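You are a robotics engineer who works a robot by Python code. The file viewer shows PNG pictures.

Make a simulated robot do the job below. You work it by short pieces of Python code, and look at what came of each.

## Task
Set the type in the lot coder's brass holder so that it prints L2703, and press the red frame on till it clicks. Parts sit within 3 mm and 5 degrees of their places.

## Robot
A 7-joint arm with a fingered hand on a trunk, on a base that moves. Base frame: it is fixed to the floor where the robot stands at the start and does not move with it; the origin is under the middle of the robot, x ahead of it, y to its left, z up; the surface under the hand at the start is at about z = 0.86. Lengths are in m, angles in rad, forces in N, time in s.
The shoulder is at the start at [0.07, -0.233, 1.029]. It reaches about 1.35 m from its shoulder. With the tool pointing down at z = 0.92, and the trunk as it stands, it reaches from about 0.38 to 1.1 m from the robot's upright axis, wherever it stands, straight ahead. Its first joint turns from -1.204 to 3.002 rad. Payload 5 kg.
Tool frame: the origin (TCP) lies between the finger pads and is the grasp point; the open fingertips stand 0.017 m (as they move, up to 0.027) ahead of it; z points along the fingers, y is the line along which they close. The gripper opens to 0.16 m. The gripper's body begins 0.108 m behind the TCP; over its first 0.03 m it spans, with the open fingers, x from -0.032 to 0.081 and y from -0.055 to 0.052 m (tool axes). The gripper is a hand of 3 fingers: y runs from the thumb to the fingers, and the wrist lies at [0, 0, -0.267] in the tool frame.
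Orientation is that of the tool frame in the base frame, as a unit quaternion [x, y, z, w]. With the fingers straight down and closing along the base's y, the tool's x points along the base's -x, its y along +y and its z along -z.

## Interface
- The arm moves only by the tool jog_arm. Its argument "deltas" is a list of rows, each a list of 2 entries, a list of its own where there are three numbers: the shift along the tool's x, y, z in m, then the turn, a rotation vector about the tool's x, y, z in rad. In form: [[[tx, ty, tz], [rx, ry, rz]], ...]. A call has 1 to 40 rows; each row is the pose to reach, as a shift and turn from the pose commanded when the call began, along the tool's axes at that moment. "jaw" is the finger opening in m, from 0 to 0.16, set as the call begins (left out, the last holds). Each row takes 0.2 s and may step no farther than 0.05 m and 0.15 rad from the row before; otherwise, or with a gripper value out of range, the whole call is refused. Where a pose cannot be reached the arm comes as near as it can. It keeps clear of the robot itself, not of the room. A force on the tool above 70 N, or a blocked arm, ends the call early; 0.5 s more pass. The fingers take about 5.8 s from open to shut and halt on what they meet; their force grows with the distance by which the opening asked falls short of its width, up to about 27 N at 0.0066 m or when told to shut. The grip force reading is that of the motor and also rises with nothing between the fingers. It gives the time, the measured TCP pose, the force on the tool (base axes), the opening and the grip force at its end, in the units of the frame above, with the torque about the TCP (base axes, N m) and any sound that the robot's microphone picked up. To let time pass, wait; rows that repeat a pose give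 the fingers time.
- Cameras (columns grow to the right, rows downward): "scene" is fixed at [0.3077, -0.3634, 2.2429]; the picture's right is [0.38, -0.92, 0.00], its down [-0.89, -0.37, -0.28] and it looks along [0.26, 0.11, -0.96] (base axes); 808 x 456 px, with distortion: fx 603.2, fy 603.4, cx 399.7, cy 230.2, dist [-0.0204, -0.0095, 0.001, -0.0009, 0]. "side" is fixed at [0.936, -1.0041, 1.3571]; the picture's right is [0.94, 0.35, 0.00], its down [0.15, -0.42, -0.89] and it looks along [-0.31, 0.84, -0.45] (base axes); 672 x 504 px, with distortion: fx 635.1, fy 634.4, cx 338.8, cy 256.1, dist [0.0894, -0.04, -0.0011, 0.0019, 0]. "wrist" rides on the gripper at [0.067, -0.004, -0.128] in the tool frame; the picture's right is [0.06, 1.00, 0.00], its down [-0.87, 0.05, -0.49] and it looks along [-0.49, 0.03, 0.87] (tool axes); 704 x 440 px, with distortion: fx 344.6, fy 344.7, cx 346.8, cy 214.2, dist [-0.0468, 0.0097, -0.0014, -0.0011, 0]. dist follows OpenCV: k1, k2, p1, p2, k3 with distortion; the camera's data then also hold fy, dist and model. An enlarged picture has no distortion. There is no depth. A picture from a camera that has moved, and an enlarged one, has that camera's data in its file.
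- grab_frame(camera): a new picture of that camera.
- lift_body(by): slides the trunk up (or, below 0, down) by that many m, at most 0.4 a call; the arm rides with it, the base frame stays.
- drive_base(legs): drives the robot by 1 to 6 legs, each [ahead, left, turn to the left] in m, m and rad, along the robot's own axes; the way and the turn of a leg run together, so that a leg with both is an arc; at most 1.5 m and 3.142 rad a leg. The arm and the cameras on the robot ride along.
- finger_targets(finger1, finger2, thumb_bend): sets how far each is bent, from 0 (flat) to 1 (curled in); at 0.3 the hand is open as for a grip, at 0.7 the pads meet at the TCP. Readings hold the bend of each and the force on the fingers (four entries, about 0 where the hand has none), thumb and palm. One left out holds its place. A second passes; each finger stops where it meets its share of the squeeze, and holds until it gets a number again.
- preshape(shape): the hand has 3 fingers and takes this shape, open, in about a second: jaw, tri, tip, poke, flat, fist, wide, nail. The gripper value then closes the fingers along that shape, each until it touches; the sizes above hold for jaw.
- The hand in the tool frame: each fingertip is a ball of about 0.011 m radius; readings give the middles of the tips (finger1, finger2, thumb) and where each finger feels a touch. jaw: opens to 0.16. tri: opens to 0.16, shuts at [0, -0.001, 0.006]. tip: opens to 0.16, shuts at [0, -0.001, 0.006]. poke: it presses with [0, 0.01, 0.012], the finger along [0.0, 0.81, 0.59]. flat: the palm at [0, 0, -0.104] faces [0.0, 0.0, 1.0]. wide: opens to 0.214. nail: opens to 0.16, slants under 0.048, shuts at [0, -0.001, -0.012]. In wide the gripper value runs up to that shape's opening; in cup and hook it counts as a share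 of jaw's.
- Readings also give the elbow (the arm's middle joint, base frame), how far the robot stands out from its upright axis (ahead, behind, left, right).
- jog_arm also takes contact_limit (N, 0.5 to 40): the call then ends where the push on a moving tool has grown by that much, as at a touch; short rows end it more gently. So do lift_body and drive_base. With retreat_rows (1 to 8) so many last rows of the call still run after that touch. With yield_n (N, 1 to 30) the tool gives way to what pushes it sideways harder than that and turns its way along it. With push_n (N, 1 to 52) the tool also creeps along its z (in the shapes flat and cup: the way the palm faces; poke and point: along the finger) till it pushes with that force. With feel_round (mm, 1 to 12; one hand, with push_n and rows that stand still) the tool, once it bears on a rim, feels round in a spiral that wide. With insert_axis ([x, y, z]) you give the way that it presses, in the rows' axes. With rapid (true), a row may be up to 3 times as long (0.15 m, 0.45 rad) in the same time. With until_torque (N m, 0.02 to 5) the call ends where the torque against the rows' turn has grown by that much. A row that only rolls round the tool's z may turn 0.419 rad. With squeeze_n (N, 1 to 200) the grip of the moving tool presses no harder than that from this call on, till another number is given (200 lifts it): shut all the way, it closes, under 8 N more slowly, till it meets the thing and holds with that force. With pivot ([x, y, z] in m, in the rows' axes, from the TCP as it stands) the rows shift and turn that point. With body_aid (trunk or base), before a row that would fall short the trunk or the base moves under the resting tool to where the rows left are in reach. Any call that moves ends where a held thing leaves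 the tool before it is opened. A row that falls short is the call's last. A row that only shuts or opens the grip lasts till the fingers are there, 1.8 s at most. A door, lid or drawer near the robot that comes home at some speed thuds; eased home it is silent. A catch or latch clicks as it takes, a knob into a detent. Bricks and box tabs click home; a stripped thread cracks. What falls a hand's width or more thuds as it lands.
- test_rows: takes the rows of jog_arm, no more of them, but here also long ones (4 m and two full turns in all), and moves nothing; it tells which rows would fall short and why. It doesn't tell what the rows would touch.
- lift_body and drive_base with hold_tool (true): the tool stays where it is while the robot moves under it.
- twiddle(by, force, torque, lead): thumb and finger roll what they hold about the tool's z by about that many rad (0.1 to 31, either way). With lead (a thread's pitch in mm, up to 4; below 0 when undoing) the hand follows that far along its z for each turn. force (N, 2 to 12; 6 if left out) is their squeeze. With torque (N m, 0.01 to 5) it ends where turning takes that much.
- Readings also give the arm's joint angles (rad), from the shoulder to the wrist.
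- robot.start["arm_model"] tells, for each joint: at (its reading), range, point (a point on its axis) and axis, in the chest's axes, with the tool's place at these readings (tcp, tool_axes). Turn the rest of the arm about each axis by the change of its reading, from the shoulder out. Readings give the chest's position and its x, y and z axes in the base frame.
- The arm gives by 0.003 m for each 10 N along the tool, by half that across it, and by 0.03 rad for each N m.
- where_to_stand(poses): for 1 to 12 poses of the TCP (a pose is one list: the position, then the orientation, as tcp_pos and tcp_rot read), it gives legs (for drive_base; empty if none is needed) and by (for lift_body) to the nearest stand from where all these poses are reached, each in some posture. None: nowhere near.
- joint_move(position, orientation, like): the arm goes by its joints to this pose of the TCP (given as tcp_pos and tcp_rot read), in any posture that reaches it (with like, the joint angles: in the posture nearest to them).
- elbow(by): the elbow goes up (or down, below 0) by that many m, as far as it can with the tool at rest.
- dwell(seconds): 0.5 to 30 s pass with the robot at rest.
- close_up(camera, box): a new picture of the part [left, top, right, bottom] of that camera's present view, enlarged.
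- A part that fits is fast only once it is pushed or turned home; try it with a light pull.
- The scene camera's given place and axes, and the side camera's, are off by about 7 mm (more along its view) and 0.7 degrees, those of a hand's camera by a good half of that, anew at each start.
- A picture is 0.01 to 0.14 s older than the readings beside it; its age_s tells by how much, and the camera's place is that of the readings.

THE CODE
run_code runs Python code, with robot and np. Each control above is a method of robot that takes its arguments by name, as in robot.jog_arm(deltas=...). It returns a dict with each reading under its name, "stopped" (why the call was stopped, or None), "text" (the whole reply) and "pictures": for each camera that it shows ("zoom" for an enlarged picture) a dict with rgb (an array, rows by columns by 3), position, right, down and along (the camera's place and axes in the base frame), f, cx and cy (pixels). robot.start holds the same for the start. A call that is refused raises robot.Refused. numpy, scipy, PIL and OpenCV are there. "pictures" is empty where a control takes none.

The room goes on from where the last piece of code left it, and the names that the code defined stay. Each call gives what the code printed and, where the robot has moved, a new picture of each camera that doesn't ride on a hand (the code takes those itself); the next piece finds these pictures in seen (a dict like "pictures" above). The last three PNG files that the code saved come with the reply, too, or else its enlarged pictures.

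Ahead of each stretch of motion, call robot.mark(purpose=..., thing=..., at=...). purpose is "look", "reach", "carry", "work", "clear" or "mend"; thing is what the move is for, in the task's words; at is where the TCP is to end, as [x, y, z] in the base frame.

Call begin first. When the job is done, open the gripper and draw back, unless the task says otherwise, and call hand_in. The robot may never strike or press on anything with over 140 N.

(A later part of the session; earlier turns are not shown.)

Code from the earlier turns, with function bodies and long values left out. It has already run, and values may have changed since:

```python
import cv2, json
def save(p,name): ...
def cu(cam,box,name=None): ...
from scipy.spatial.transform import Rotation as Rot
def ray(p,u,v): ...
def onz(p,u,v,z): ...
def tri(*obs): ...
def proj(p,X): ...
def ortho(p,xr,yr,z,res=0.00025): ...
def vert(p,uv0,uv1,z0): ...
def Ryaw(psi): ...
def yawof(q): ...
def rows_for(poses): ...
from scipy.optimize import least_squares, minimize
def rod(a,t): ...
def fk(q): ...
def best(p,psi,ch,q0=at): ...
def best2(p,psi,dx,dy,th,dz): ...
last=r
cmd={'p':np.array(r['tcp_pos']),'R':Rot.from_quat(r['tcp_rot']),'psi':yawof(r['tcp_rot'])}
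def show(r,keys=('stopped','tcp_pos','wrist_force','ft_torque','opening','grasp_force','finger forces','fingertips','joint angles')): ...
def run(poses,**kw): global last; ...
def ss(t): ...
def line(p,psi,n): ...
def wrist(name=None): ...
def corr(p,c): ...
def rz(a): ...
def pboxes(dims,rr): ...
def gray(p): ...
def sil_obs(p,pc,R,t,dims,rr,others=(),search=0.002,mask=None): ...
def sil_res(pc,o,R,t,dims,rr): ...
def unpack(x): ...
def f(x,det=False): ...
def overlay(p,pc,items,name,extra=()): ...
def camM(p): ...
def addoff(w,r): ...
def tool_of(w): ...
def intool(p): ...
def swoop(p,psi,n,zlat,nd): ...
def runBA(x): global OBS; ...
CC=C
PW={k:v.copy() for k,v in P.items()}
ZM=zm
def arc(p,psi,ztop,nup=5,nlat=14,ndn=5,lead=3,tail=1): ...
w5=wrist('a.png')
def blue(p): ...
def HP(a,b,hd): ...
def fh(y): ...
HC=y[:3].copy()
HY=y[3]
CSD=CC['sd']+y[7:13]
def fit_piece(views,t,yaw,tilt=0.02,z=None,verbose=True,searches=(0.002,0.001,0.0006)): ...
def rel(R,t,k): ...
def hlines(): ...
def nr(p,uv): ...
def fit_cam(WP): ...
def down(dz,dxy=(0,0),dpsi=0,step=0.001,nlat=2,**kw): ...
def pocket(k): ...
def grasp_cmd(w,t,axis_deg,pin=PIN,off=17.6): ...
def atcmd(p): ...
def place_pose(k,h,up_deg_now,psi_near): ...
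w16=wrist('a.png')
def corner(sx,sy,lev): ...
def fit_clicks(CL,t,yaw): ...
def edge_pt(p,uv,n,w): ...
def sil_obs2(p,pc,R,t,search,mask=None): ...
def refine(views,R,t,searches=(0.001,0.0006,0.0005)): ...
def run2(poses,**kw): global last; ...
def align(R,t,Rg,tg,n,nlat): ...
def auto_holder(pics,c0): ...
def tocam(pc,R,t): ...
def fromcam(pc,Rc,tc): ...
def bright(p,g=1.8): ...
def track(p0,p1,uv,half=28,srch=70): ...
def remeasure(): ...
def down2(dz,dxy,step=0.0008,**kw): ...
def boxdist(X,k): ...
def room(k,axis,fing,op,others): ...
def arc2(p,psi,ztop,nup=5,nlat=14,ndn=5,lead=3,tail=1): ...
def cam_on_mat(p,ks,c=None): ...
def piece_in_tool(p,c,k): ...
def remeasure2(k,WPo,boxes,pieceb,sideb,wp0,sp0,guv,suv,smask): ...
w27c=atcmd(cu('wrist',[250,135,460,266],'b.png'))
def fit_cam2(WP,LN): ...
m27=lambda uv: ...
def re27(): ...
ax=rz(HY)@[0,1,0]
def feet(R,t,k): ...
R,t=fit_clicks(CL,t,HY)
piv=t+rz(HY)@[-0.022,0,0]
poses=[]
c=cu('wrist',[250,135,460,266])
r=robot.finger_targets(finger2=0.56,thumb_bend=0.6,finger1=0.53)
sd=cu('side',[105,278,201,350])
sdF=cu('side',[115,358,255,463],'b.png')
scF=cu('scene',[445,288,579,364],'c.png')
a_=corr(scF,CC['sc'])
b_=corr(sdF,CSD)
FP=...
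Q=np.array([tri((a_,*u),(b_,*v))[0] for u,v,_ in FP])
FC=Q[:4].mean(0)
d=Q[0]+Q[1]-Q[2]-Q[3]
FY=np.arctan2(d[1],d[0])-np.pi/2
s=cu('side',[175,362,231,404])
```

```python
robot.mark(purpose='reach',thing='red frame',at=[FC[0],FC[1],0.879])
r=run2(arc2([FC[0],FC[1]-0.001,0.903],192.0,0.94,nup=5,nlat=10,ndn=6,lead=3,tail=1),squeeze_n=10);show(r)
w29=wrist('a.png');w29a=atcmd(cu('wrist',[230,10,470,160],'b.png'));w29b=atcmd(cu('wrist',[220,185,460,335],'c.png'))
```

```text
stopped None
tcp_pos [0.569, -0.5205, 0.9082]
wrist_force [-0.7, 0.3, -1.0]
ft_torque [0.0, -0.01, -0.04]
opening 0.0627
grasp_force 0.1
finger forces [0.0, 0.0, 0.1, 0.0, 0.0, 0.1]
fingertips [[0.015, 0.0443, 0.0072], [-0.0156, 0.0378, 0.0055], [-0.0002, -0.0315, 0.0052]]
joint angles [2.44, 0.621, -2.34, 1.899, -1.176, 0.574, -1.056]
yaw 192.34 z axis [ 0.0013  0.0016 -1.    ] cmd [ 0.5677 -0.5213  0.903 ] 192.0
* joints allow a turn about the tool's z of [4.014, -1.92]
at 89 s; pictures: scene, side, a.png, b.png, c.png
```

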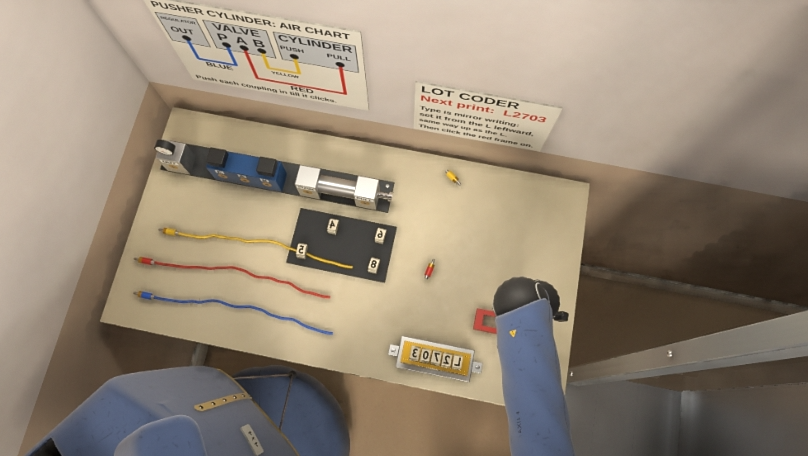

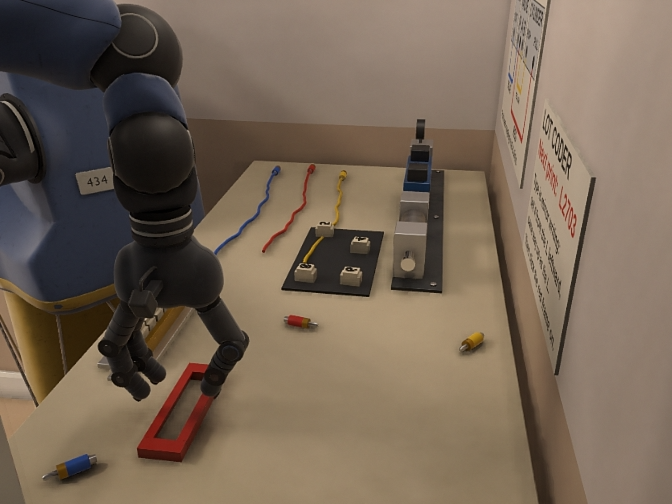

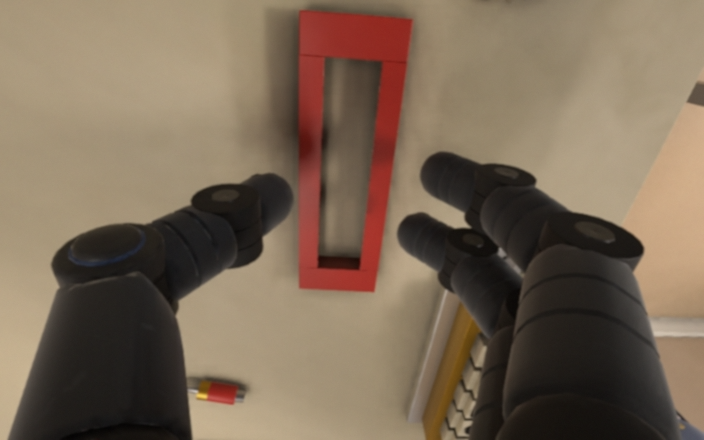

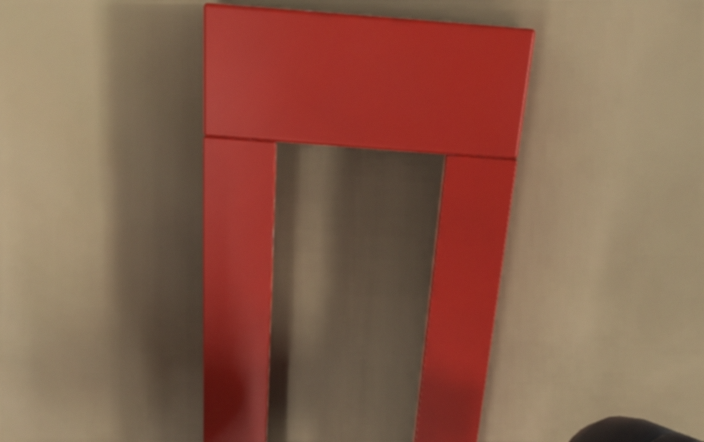

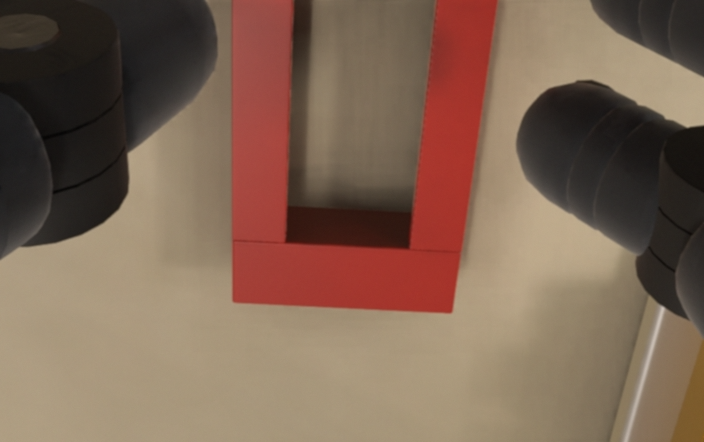

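```python
def fit_frame(FCL,t0,yaw0,tilt=0.003):
    RM=lambda y: cv2.Rodrigues(np.r_[y[3:5],0])[0]@rz(y[5])
    g=lambda y: np.concatenate([proj(pc,RM(y)@(np.array(q)*1e-3)+y[:3])[0]-uv for pc,uv,q in FCL]+[y[3:5]/tilt])
    s=least_squares(g,np.r_[t0,0,0,yaw0],x_scale=0.001,loss='soft_l1');y=s.x
    print('frame rms',np.sqrt(np.mean(s.fun**2)).round(2),y[:3],'rot in holder',np.degrees(cv2.Rodrigues(rz(HY).T@RM(y))[0].ravel()).round(2));return RM(y),y[:3]
a_=corr(w29a,CC['w']);b_=corr(w29b,CC['w'])
R,t=fit_frame([(a_,(204,3),(24,-76.2,0)),(a_,(535,29),(-24,-76.2,0)),(a_,(276,142),(13,-58.7,0)),(a_,(443,154),(-13,-58.7,0)),(b_,(233,303),(24,76.2,0)),(b_,(452,313),(-24,76.2,0)),(b_,(286,242),(13,58.7,0)),(b_,(410,248),(-13,58.7,0))],FC,FY)
tt=cmd['R'].inv().apply(t-cmd['p']);print(tt)
s=cu('scene',[370,320,504,396]);o=ortho(corr(s,CC['sc']),(HC[0]-0.06,HC[0]+0.06),(HC[1]-0.1,HC[1]+0.1),HC[2]+0.017,0.00025)
save(np.ascontiguousarray(cv2.warpAffine(o,cv2.getRotationMatrix2D((400,240),-12,1),(800,480))[:,::-1]),'a.png')
```

```text
frame rms 0.64 [ 0.5657 -0.5186  0.8683] rot in holder [ 0.08 -0.02 -0.33]
[-0.003   0.0014  0.0347]
at 89 s; pictures: a.png
```

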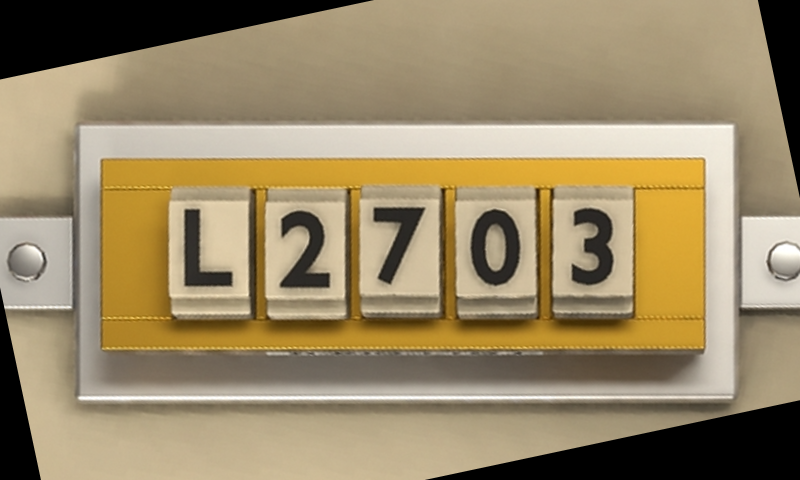

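```python
p0=cmd['p'].copy();R0_=cmd['R'];Rg=Ryaw(191.6)*Rot.from_rotvec([-0.016,0,0]);rv=(Rg*R0_.inv()).as_rotvec();d=R0_.apply([-0.0027,0.0024,0])
zs=[0.003,0.008,0.013,0.018,0.022,0.0245,0.026]+[0.026+0.0008*i for i in range(1,8)]
r=run2([(p0+d*ss((i+1)/4)-[0,0,z],Rot.from_rotvec(rv*ss((i+1)/4))*R0_) for i,z in enumerate(zs)],jaw=0.056,contact_limit=2.5);show(r)
if r['stopped']:
    r=run2([(cmd['p'],cmd['R'])]*5,jaw=0.0,squeeze_n=10);show(r)
w30a=atcmd(cu('wrist',[230,0,470,150],'b.png'));w30b=atcmd(cu('wrist',[220,200,460,350],'c.png'));s=cu('side',[110,355,250,465]);save(bright(s),'a.png')
```

```text
stopped stopped in row 13: the force on the tool changed by as much as was asked; the commanded pose now lies on the row's line, as far along as the tool got
tcp_pos [0.5645, -0.5171, 0.8793]
wrist_force [0.1, 0.1, 1.7]
ft_torque [0.01, -0.08, 0.0]
opening 0.0558
grasp_force 0.0
finger forces [0.0, 0.1, 0.1, 0.0, 1.7, 0.1]
fingertips [[0.0153, 0.0386, 0.0074], [-0.0156, 0.0378, 0.0055], [-0.0003, -0.0399, 0.0042]]
joint angles [2.37, 0.646, -2.283, 1.915, -1.22, 0.52, -1.04]
yaw 191.86 z axis [-0.0153 -0.003  -0.9999] cmd [ 0.5648 -0.5191  0.8793] 191.6
* touch [None, None, [-0.0007, -0.0442, 0.0185]]
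* joints allow a turn about the tool's z of [4.014, -1.92]
* stopped in row 13 the force on the tool changed by as much as was asked; the commanded pose now lies on the row's line, as far along as the tool got
stopped None
tcp_pos [0.5646, -0.5171, 0.8792]
wrist_force [0.8, 1.0, 2.8]
ft_torque [0.03, -0.13, 0.0]
opening 0.0442
grasp_force 10.2
finger forces [4.5, 4.0, 0.1, 0.0, 10.7, 0.0]
fingertips [[0.0146, 0.0321, 0.0066], [-0.0151, 0.032, 0.0068], [-0.0008, -0.0338, 0.0049]]
joint angles [2.37, 0.648, -2.283, 1.915, -1.218, 0.52, -1.038]
yaw 191.86 z axis [-0.0141 -0.0015 -0.9999] cmd [ 0.5648 -0.5191  0.8793] 191.6
* mean force [0.52, 0.21, 1.98]
* touch [[0.0156, 0.0232, 0.0055], [-0.0148, 0.0234, 0.0062], [0.0002, -0.0278, 0.0076]]
* joints allow a turn about the tool's z of [4.014, -1.92]
at 94 s; pictures: scene, side, b.png, c.png, a.png
```

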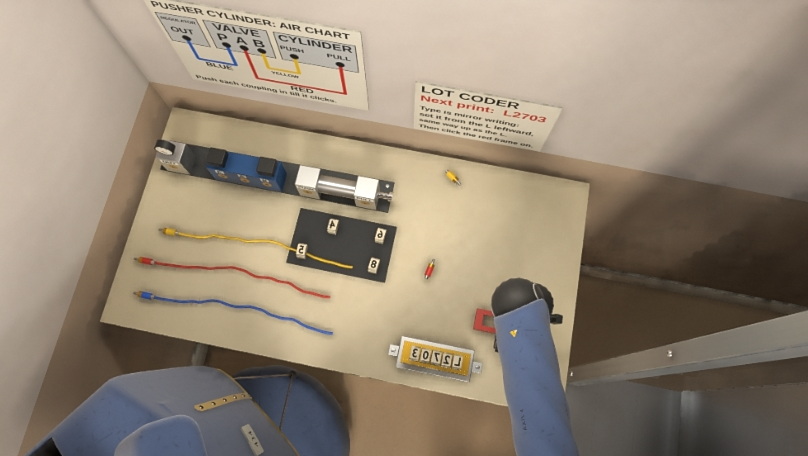

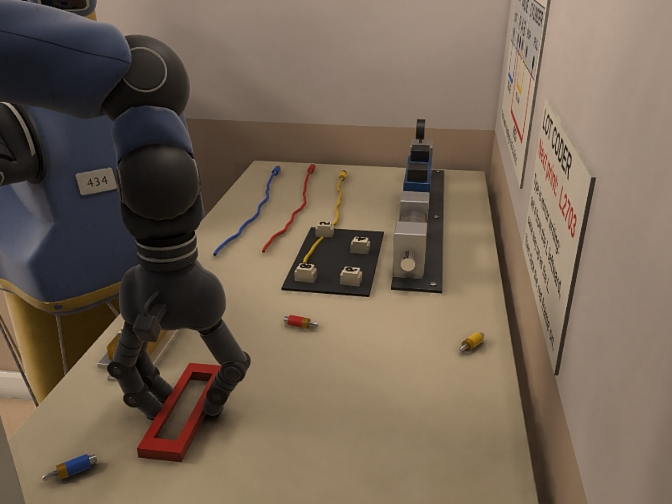

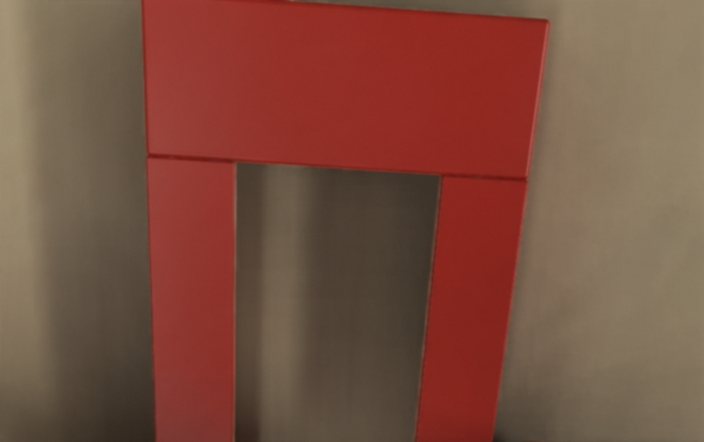

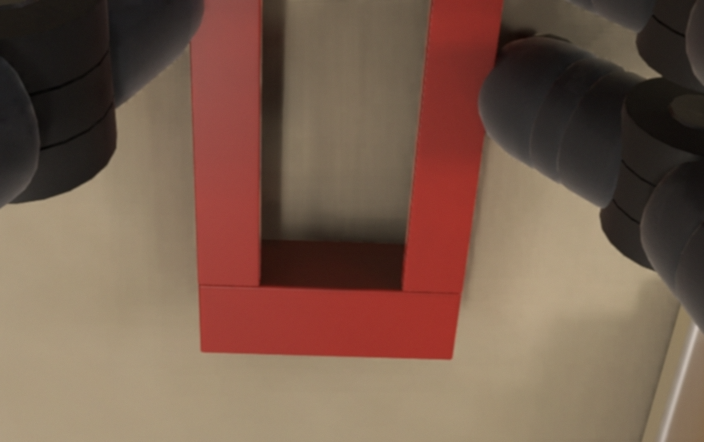

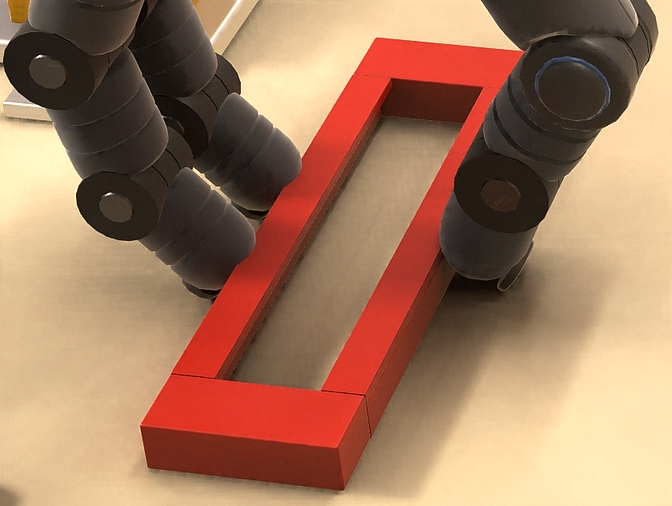

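```python
F30=[(w30a,(549,19),(-24,-76.2,0)),(w30a,(235,162),(13,-58.7,0)),(w30a,(440,174),(-13,-58.7,0)),(w30a,(148,155),(24,-58.7,0)),(w30a,(526,179),(-24,-58.7,0)),(w30b,(201,352),(24,76.2,0)),(w30b,(453,359),(-24,76.2,0)),(w30b,(260,286),(13,58.7,0)),(w30b,(404,291),(-13,58.7,0))]
R,t=fit_frame([(corr(p,CC['w']),uv,q) for p,uv,q in F30],FC,FY);TIN=cmd['R'].inv().apply(t-cmd['p']);print(TIN)
dyaw=np.degrees(HY-np.arctan2(R[1,0],R[0,0]));Rg=Rot.from_euler('z',dyaw,degrees=True)*cmd['R']
p=HC+[0,0,0.0128+0.022]-Rg.apply(TIN)-[0.001,-0.0005,0];print(p,dyaw)
robot.mark(purpose='carry',thing='red frame',at=(p-[0,0,0.022]).tolist())
a0=cmd['psi'];R0_=cmd['R']
r=run2([(q,Rot.from_euler('z',a-a0,degrees=True)*R0_) for q,a in arc(p,a0+dyaw,0.942,nup=7,nlat=10,ndn=4,lead=4,tail=1)]);show(r)
w31a=atcmd(cu('wrist',[230,0,470,150],'b.png'));w31b=atcmd(cu('wrist',[220,200,460,350],'c.png'));sd31=cu('side',[85,262,213,358]);save(bright(sd31),'a.png')
```

```text
frame rms 0.9 [ 0.5666 -0.5193  0.8739] rot in holder [ 0.33 -0.02 -0.23]
[ 0.0005 -0.0018  0.0054]
[ 0.43   -0.3944  0.9291] 0.2269148699454025
stopped None
tcp_pos [0.4293, -0.3923, 0.9274]
wrist_force [0.6, -1.0, -0.9]
ft_torque [-0.01, 0.0, -0.02]
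opening 0.0442
grasp_force 9.8
finger forces [4.3, 4.2, 0.0, 0.0, 8.5, 0.1]
fingertips [[0.0146, 0.0321, 0.0066], [-0.0151, 0.032, 0.0068], [-0.0008, -0.0338, 0.0049]]
joint angles [2.51, 0.705, -2.112, 2.29, -1.227, 0.6, -0.679]
yaw 191.86 z axis [-0.0166 -0.0046 -0.9999] cmd [ 0.43   -0.3944  0.9291] 191.83
* touch [[0.0152, 0.0237, 0.0055], [-0.015, 0.0236, 0.006], [0.0, -0.0256, 0.0051]]
* joints allow a turn about the tool's z of [3.665, -2.269]
at 97 s; pictures: scene, side, b.png, c.png, a.png
```

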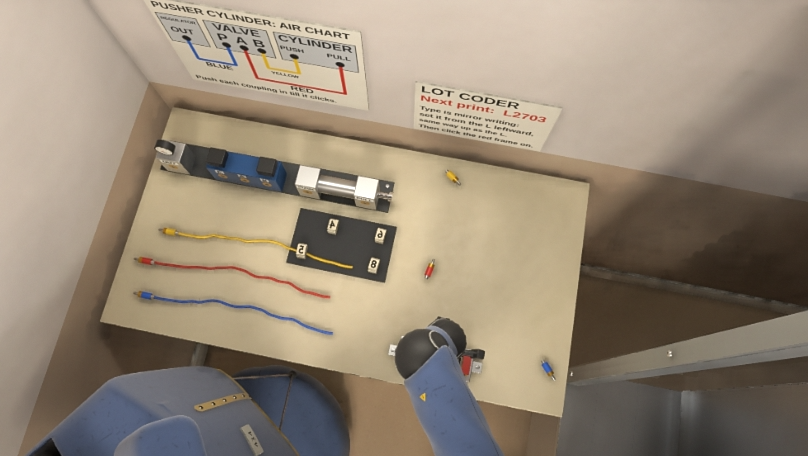

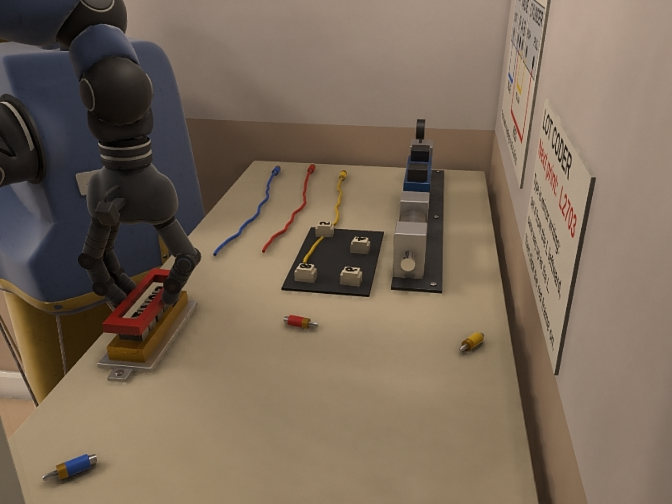

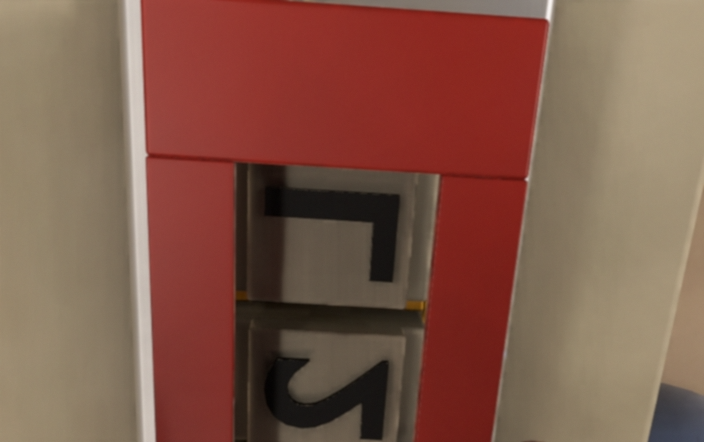

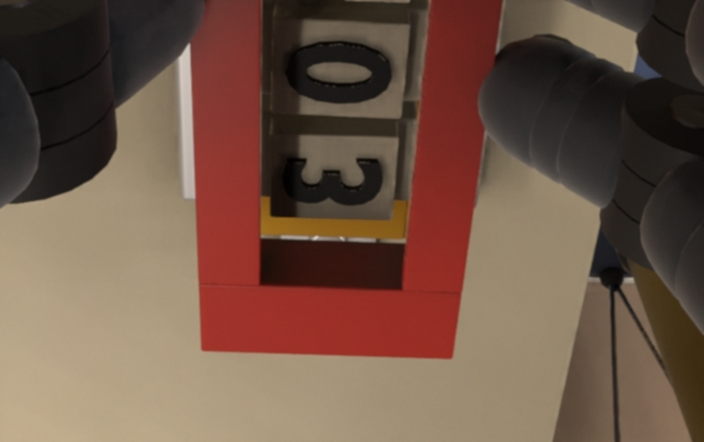

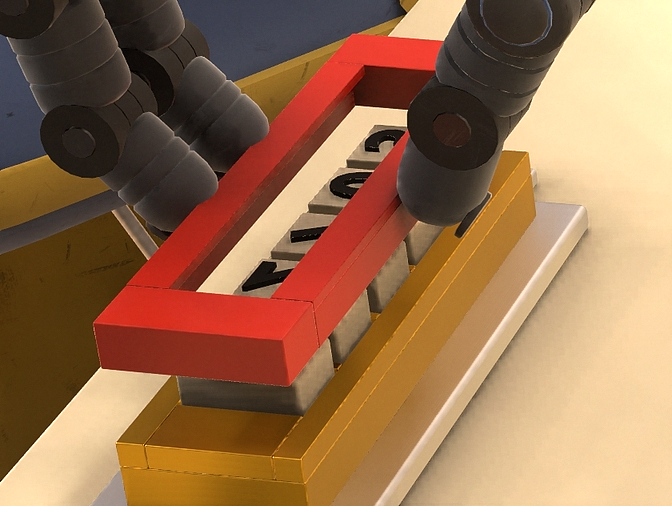

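```python
def joint(Hp,Hl,Fw,Fs,t0):
    RM=lambda y: rz(HY)@cv2.Rodrigues(y[9:12])[0]
    def g(y):
        res=[y[:6]/np.r_[[.003]*3,[.003]*3],[(y[12]-12.7)/0.3]];c=CC['w']+y[:6];W=lambda q:rz(HY)@(np.array(q)*1e-3)+HC
        for p,uv,q,sg in Hp: res.append((proj(corr(p,c),W(q))[0]-uv)/sg)
        for p,uv,l in Hl:
            a,b=proj(corr(p,c),[W(q) for q in l]);d=(b-a)/np.linalg.norm(b-a);e=np.array(uv)-a;res.append([d[0]*e[1]-d[1]*e[0]])
        F=lambda q:RM(y)@(np.array([q[0],q[1],q[2]*y[12]])*1e-3)+y[6:9]
        for p,uv,q in Fw: res.append(proj(corr(p,c),F(q))[0]-uv)
        for p,uv,q in Fs: res.append(proj(corr(p,CSD),F(q))[0]-uv)
        return np.concatenate(res)
    s=least_squares(g,np.r_[np.zeros(6),t0,0,0,0,12.7],x_scale=np.r_[[0.001]*12,1],loss='soft_l1');y=s.x
    print(s.fun.round(1));print('cam',y[:6],'frame top vs holder top',rz(HY).T@(y[6:9]-HC)*1e3,'rot',np.degrees(y[9:12]).round(2),'h',y[12].round(2),'sd',np.sqrt(np.diag(np.linalg.inv(s.jac.T@s.jac)))[6:9]*1e3)
    return RM(y),y[6:9],CC['w']+y[:6]
Hp=[(w31a,(406,309),(-11.8,-38.2,16.1),1.5),(w31a,(248,301),(11.8,-38.2,16.1),1.5),(w31a,(422,301),(-16.4,-37.3,0),1.5),(w31b,(271,217),(11.8,57.8,16.1),3),(w31b,(391,221),(-11.8,57.8,16.1),3),(w31b,(272,114),(11.8,33.8,16.1),3),(w31b,(402,119),(-11.8,33.8,16.1),3)]
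Hl=[(w31b,(262,235),((24,76,0),(-24,76,0))),(w31b,(405,238),((24,76,0),(-24,76,0)))]
Fw=[(w31a,(548,19),(-24,-76.2,0)),(w31a,(234,162),(13,-58.7,0)),(w31a,(440,174),(-13,-58.7,0)),(w31a,(147,155),(24,-58.7,0)),(w31a,(526,179),(-24,-58.7,0)),(w31b,(202,351),(24,76.2,0)),(w31b,(453,358),(-24,76.2,0)),(w31b,(260,285),(13,58.7,0)),(w31b,(403,290),(-13,58.7,0))]
Fs=[(sd31,(94,323),(-24,-76.2,0)),(sd31,(281,339),(24,-76.2,0)),(sd31,(101,367),(-24,-76.2,-1)),(sd31,(289,386),(24,-76.2,-1)),(sd31,(352,33),(-24,76.2,0)),(sd31,(364,65),(-13,58.7,0)),(sd31,(167,288),(-13,-58.7,0)),(sd31,(271,298),(13,-58.7,0))]
R,t,cw31=joint(Hp,Hl,Fw,Fs,HC+[0,0,0.034])
ps=corr(sd,CSD);R3,t3=refine([(sd,ps,lambda uv:uv[1]>150 or (uv[0]<440 and uv[1]>112))],rz(HY),pocket(4)-[0,0,0.0067]);rel(R3,t3,4)
print([rz(HY).T@(onz(corr(p,cw31),*uv,HC[2]+q[2]*1e-3)-HC)*1e3 for p,uv,q,_ in Hp])
```

```text
[-0.3  0.   0.1  2.   0.5  0.4  0.2 -0.8  0.1  1.3 -0.2  1.4 -3.3  0.5
 -0.1  0.4 -0.2  0.6  0.3 -0.3  0.2  0.6 -0.7  0.2 -0.6  0.  -0.3  0.1
  0.4 -1.3  1.2  0.1  0.8 -0.4  0.4  0.2  0.6 -0.  -1.  -0.3 -1.5 -1.9
 -0.1  0.6  1.2 -0.5  0.7 -0.2 -0.8 -0.3 -0.2 -0.3 -0.2  1.7  0.6 -1.5
 -0.4]
cam [-0.001   0.0001  0.0002  0.0059  0.0015  0.0013] frame top vs holder top [-0.0222  0.1146 34.1507] rot [-0.16  0.33  0.03] h 12.75 sd [0.1582 0.164  0.1934]
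refine n [19] med 0.019 rot in holder (deg) [ 0.17 -0.05  0.22]
   to pocket 4 [ 0.0605  0.047  -6.8039] dyaw 0.22
[array([-11.9694, -38.2371,  16.1   ]), array([ 12.0984, -38.1312,  16.1   ]), array([-16.1243, -36.4856,   0.    ]), array([12.1156, 57.8537, 16.1   ]), array([-11.5763,  57.9297,  16.1   ]), array([12.1473, 33.6074, 16.1   ]), array([-11.9868,  33.6843,  16.1   ])]
at 97 s; pictures: none, as the robot has not moved
```

```python
z0=cmd['p'][2];zr0=last['tcp_pos'][2]
r=down2(0.0225,np.zeros(2),step=0.00125,contact_limit=3);show(r);print('sank',zr0-r['tcp_pos'][2])
if r['stopped']: cmd['p'][2]=z0-(zr0-r['tcp_pos'][2])
w32a=atcmd(cu('wrist',[230,0,470,150],'b.png'));w32b=atcmd(cu('wrist',[220,200,460,350],'c.png'));sd32=cu('side',[85,272,213,368]);save(bright(sd32),'a.png')
```

```text
stopped stopped in row 18: the force on the tool changed by as much as was asked; the commanded pose now lies on the row's line, as far along as the tool got
tcp_pos [0.4297, -0.3942, 0.9089]
wrist_force [0.9, 1.9, -2.6]
ft_torque [0.0, -0.05, -0.01]
opening 0.0442
grasp_force 9.6
finger forces [4.6, 4.3, 0.0, 0.1, 9.6, 0.1]
fingertips [[0.0146, 0.0321, 0.0066], [-0.0151, 0.032, 0.0068], [-0.0008, -0.0338, 0.0049]]
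joint angles [2.478, 0.712, -2.115, 2.302, -1.218, 0.564, -0.672]
yaw 191.86 z axis [-0.0181 -0.0033 -0.9998] cmd [ 0.43   -0.3944  0.9089] 191.83
* touch [[0.0148, 0.0236, 0.0062], [-0.0147, 0.0234, 0.0058], [0.0006, -0.0248, 0.0047]]
* joints allow a turn about the tool's z of [3.665, -2.269]
* heard snap
* stopped in row 18 the force on the tool changed by as much as was asked; the commanded pose now lies on the row's line, as far along as the tool got
sank 0.01849999999999996
at 102 s; pictures: scene, side, b.png, c.png, a.png
```

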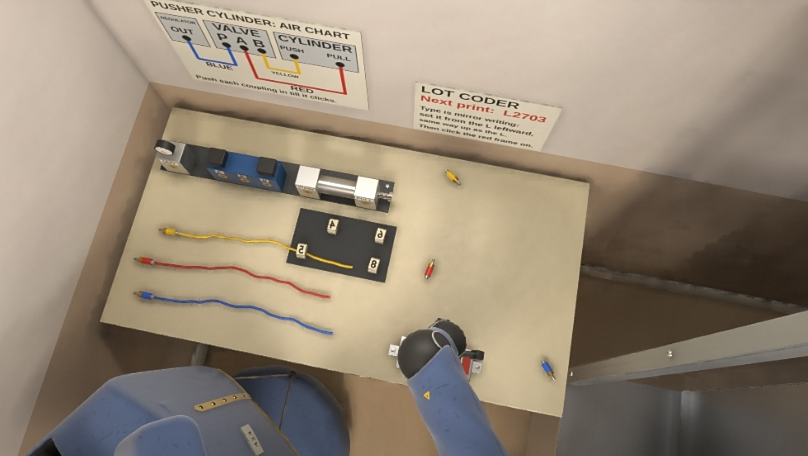

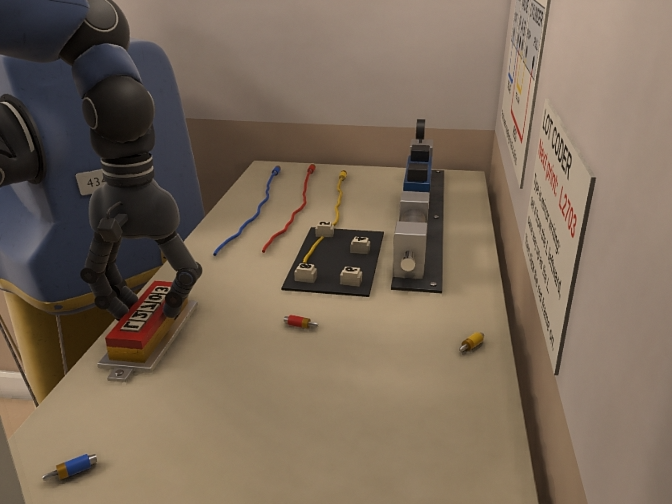

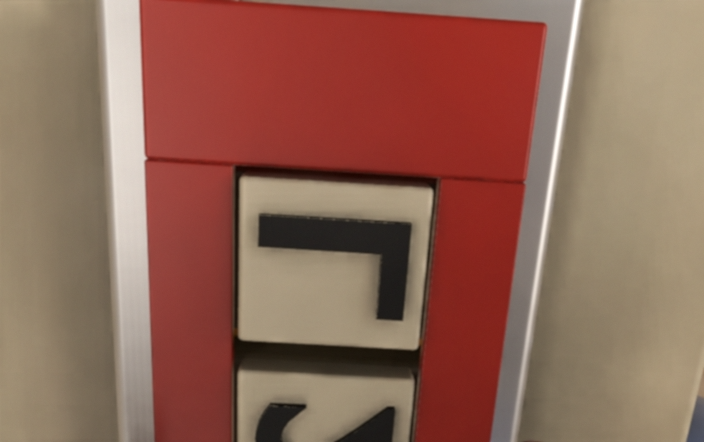

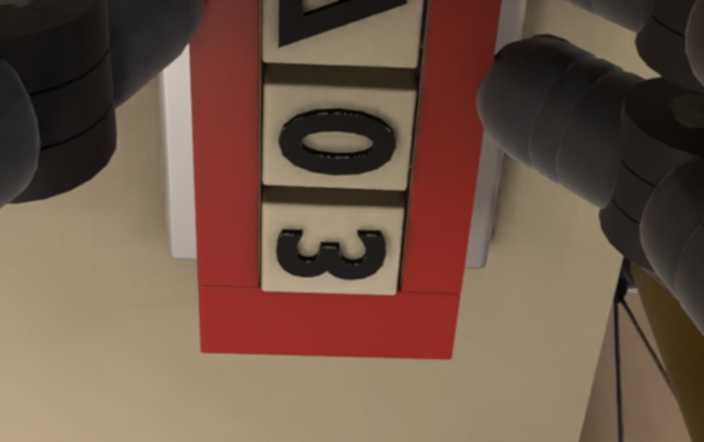

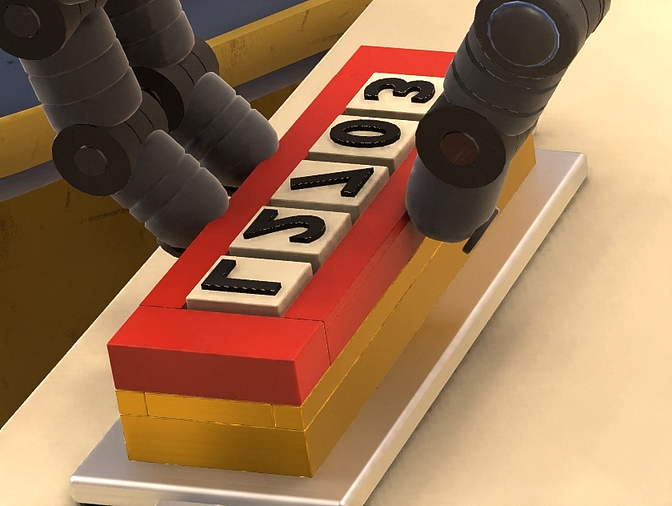

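```python
robot.mark(purpose='work',thing='red frame (light pull to check the catch)',at=(cmd['p']+[0,0,0.001]).tolist())
r=run2([(cmd['p']+[0,0,0.0005],cmd['R'])]+[(cmd['p']+[0,0,0.001],cmd['R'])]*3);show(r)
sd33=cu('side',[85,272,213,368]);save(bright(sd33),'a.png');print([track(sd32,sd33,uv,20,20)[0]-uv for uv in [(296,361),(110,345),(362,48)]])
```

```text
stopped None
tcp_pos [0.4298, -0.3942, 0.9089]
wrist_force [0.3, 1.7, -2.4]
ft_torque [0.01, -0.01, 0.0]
opening 0.0442
grasp_force 10.3
finger forces [4.5, 4.3, 0.1, 0.1, 9.4, 0.0]
fingertips [[0.0146, 0.0321, 0.0066], [-0.0151, 0.032, 0.0068], [-0.0008, -0.0338, 0.0049]]
joint angles [2.478, 0.712, -2.115, 2.302, -1.216, 0.564, -0.67]
yaw 191.86 z axis [-0.0153 -0.003  -0.9999] cmd [ 0.43   -0.3944  0.9116] 191.83
* mean force [-0.07, 2.71, -2.71]
* touch [[0.0152, 0.0226, 0.0052], [-0.0155, 0.0235, 0.0066], [-0.0008, -0.0246, 0.005]]
* joints allow a turn about the tool's z of [3.665, -2.269]
[array([-0.019 ,  0.0151]), array([0.0175, 0.05  ]), array([0.0279, 0.0092])]
at 103 s; pictures: scene, side, a.png
```

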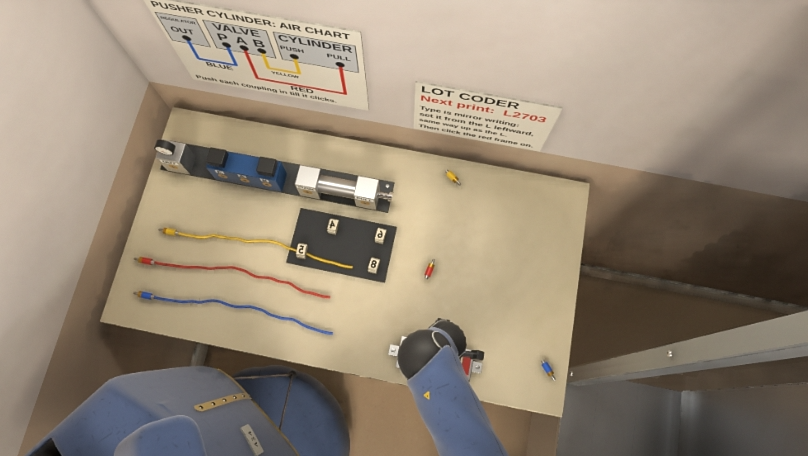

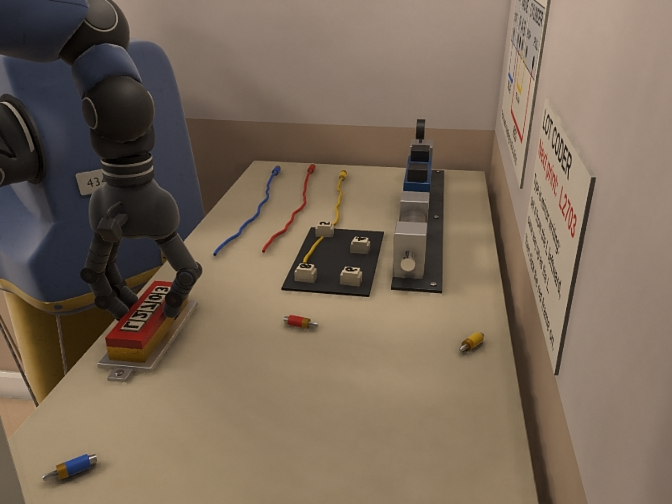

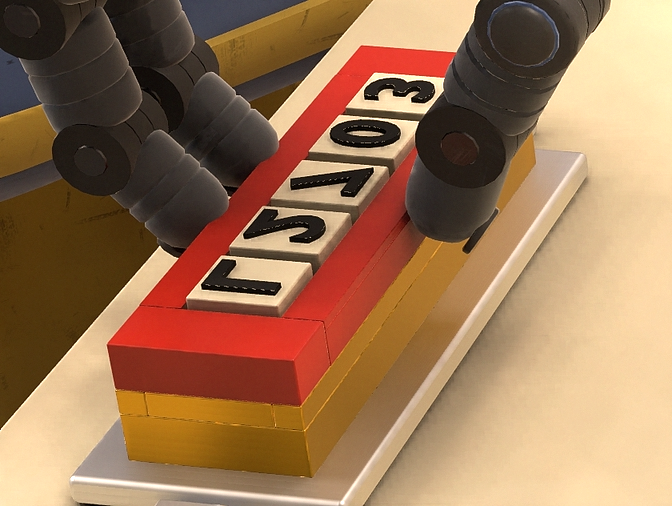

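```python
p0=cmd['p'].copy();pe=np.array([0.49,-0.39,1.06])
robot.mark(purpose='clear',thing='red frame',at=pe.tolist())
poses=[(p0-[0,0,0.001],cmd['R'])]*2+[(np.r_[(p0+(pe-p0)*ss((i-3)/7))[:2],p0[2]+(pe[2]-p0[2])*ss(i/10)],cmd['R']) for i in range(1,11)]
r=run2(poses,jaw=0.1);show(r)
sd34=cu('side',[85,272,213,368]);save(bright(sd34),'a.png');print([track(sd32,sd34,uv,20,20)[0]-uv for uv in [(296,361),(110,345),(362,48)]])
w=cu('wrist',[250,0,600,220]);o=ortho(corr(w,CC['w']),(HC[0]-0.06,HC[0]+0.06),(HC[1]-0.1,HC[1]+0.1),HC[2]+0.017,0.00025)
save(np.ascontiguousarray(cv2.warpAffine(o,cv2.getRotationMatrix2D((400,240),-12,1),(800,480))[:,::-1]),'b.png')
sc8=cu('scene',[280,205,414,281],'c.png')
for k in '4568':
    R,t=fit_piece([(sc8,corr(sc8,CC['sc']),None)],np.r_[PW[k][:2],ZM],PW[k][2],tilt=0.001,z=ZM,verbose=False);print(k,t[:2]-PW[k][:2])
```

```text
stopped None
tcp_pos [0.4889, -0.3884, 1.0565]
wrist_force [-0.6, 0.2, -1.0]
ft_torque [0.0, -0.03, 0.01]
opening 0.0981
grasp_force 0.0
finger forces [0.0, 0.1, 0.1, 0.1, 0.0, 0.0]
fingertips [[0.0156, 0.06, 0.0071], [-0.0147, 0.0604, 0.0059], [0.0004, -0.062, 0.0041]]
joint angles [2.651, 0.567, -2.152, 2.03, -1.292, 0.822, -0.867]
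yaw 191.86 z axis [-0.0181 -0.0033 -0.9998] cmd [ 0.49 -0.39  1.06] 191.83
* joints allow a turn about the tool's z of [3.84, -2.269]
[array([-0.1356,  0.2152]), array([0.0175, 0.0826]), array([0.0405, 0.0202])]
4 [-0. -0.]
5 [-0. -0.]
6 [ 0.0001 -0.0002]
8 [ 0.0001 -0.0002]
at 105 s; pictures: scene, side, a.png, b.png, c.png
```

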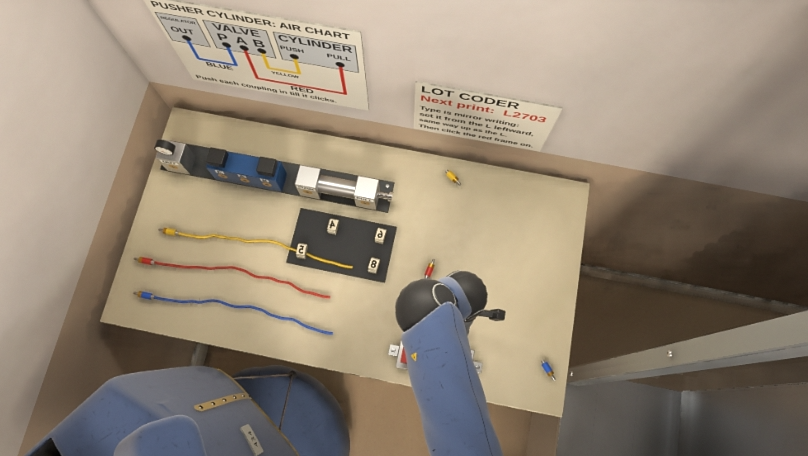

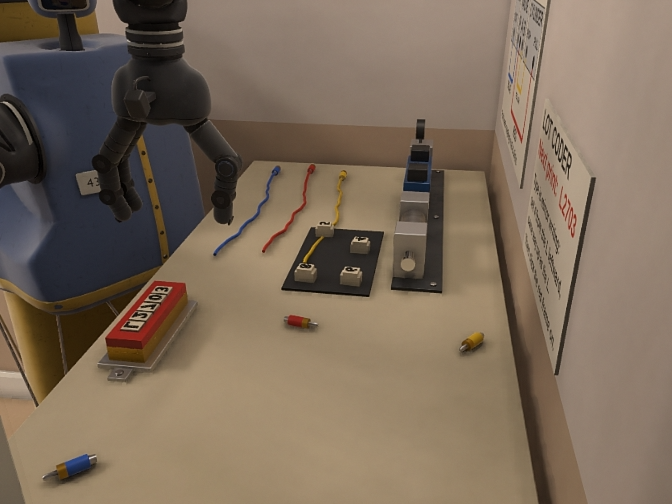

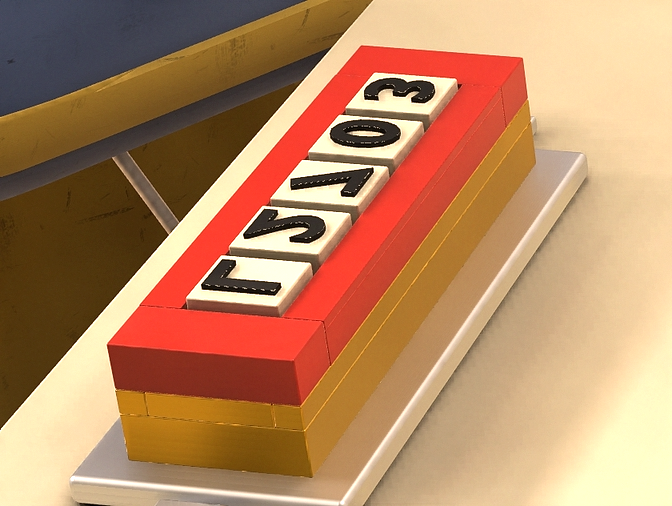

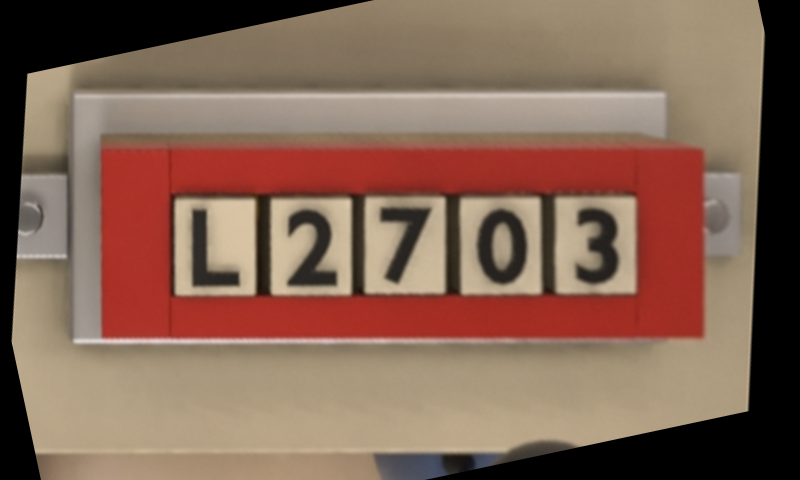

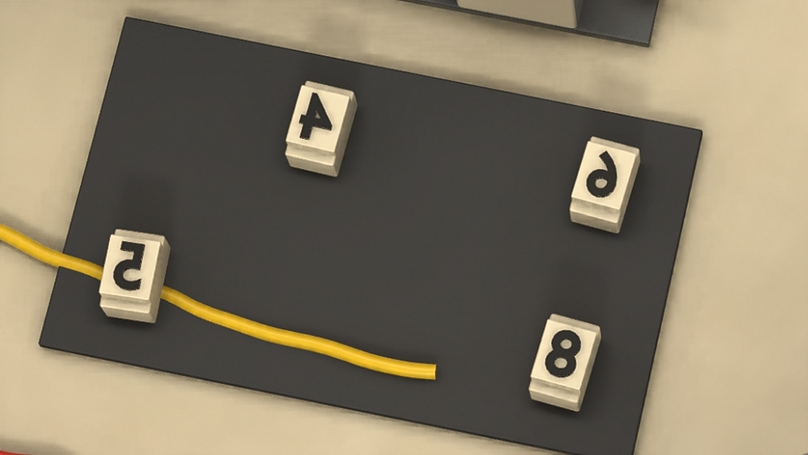

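Request:
hand_in()

```text
Handed in.
```

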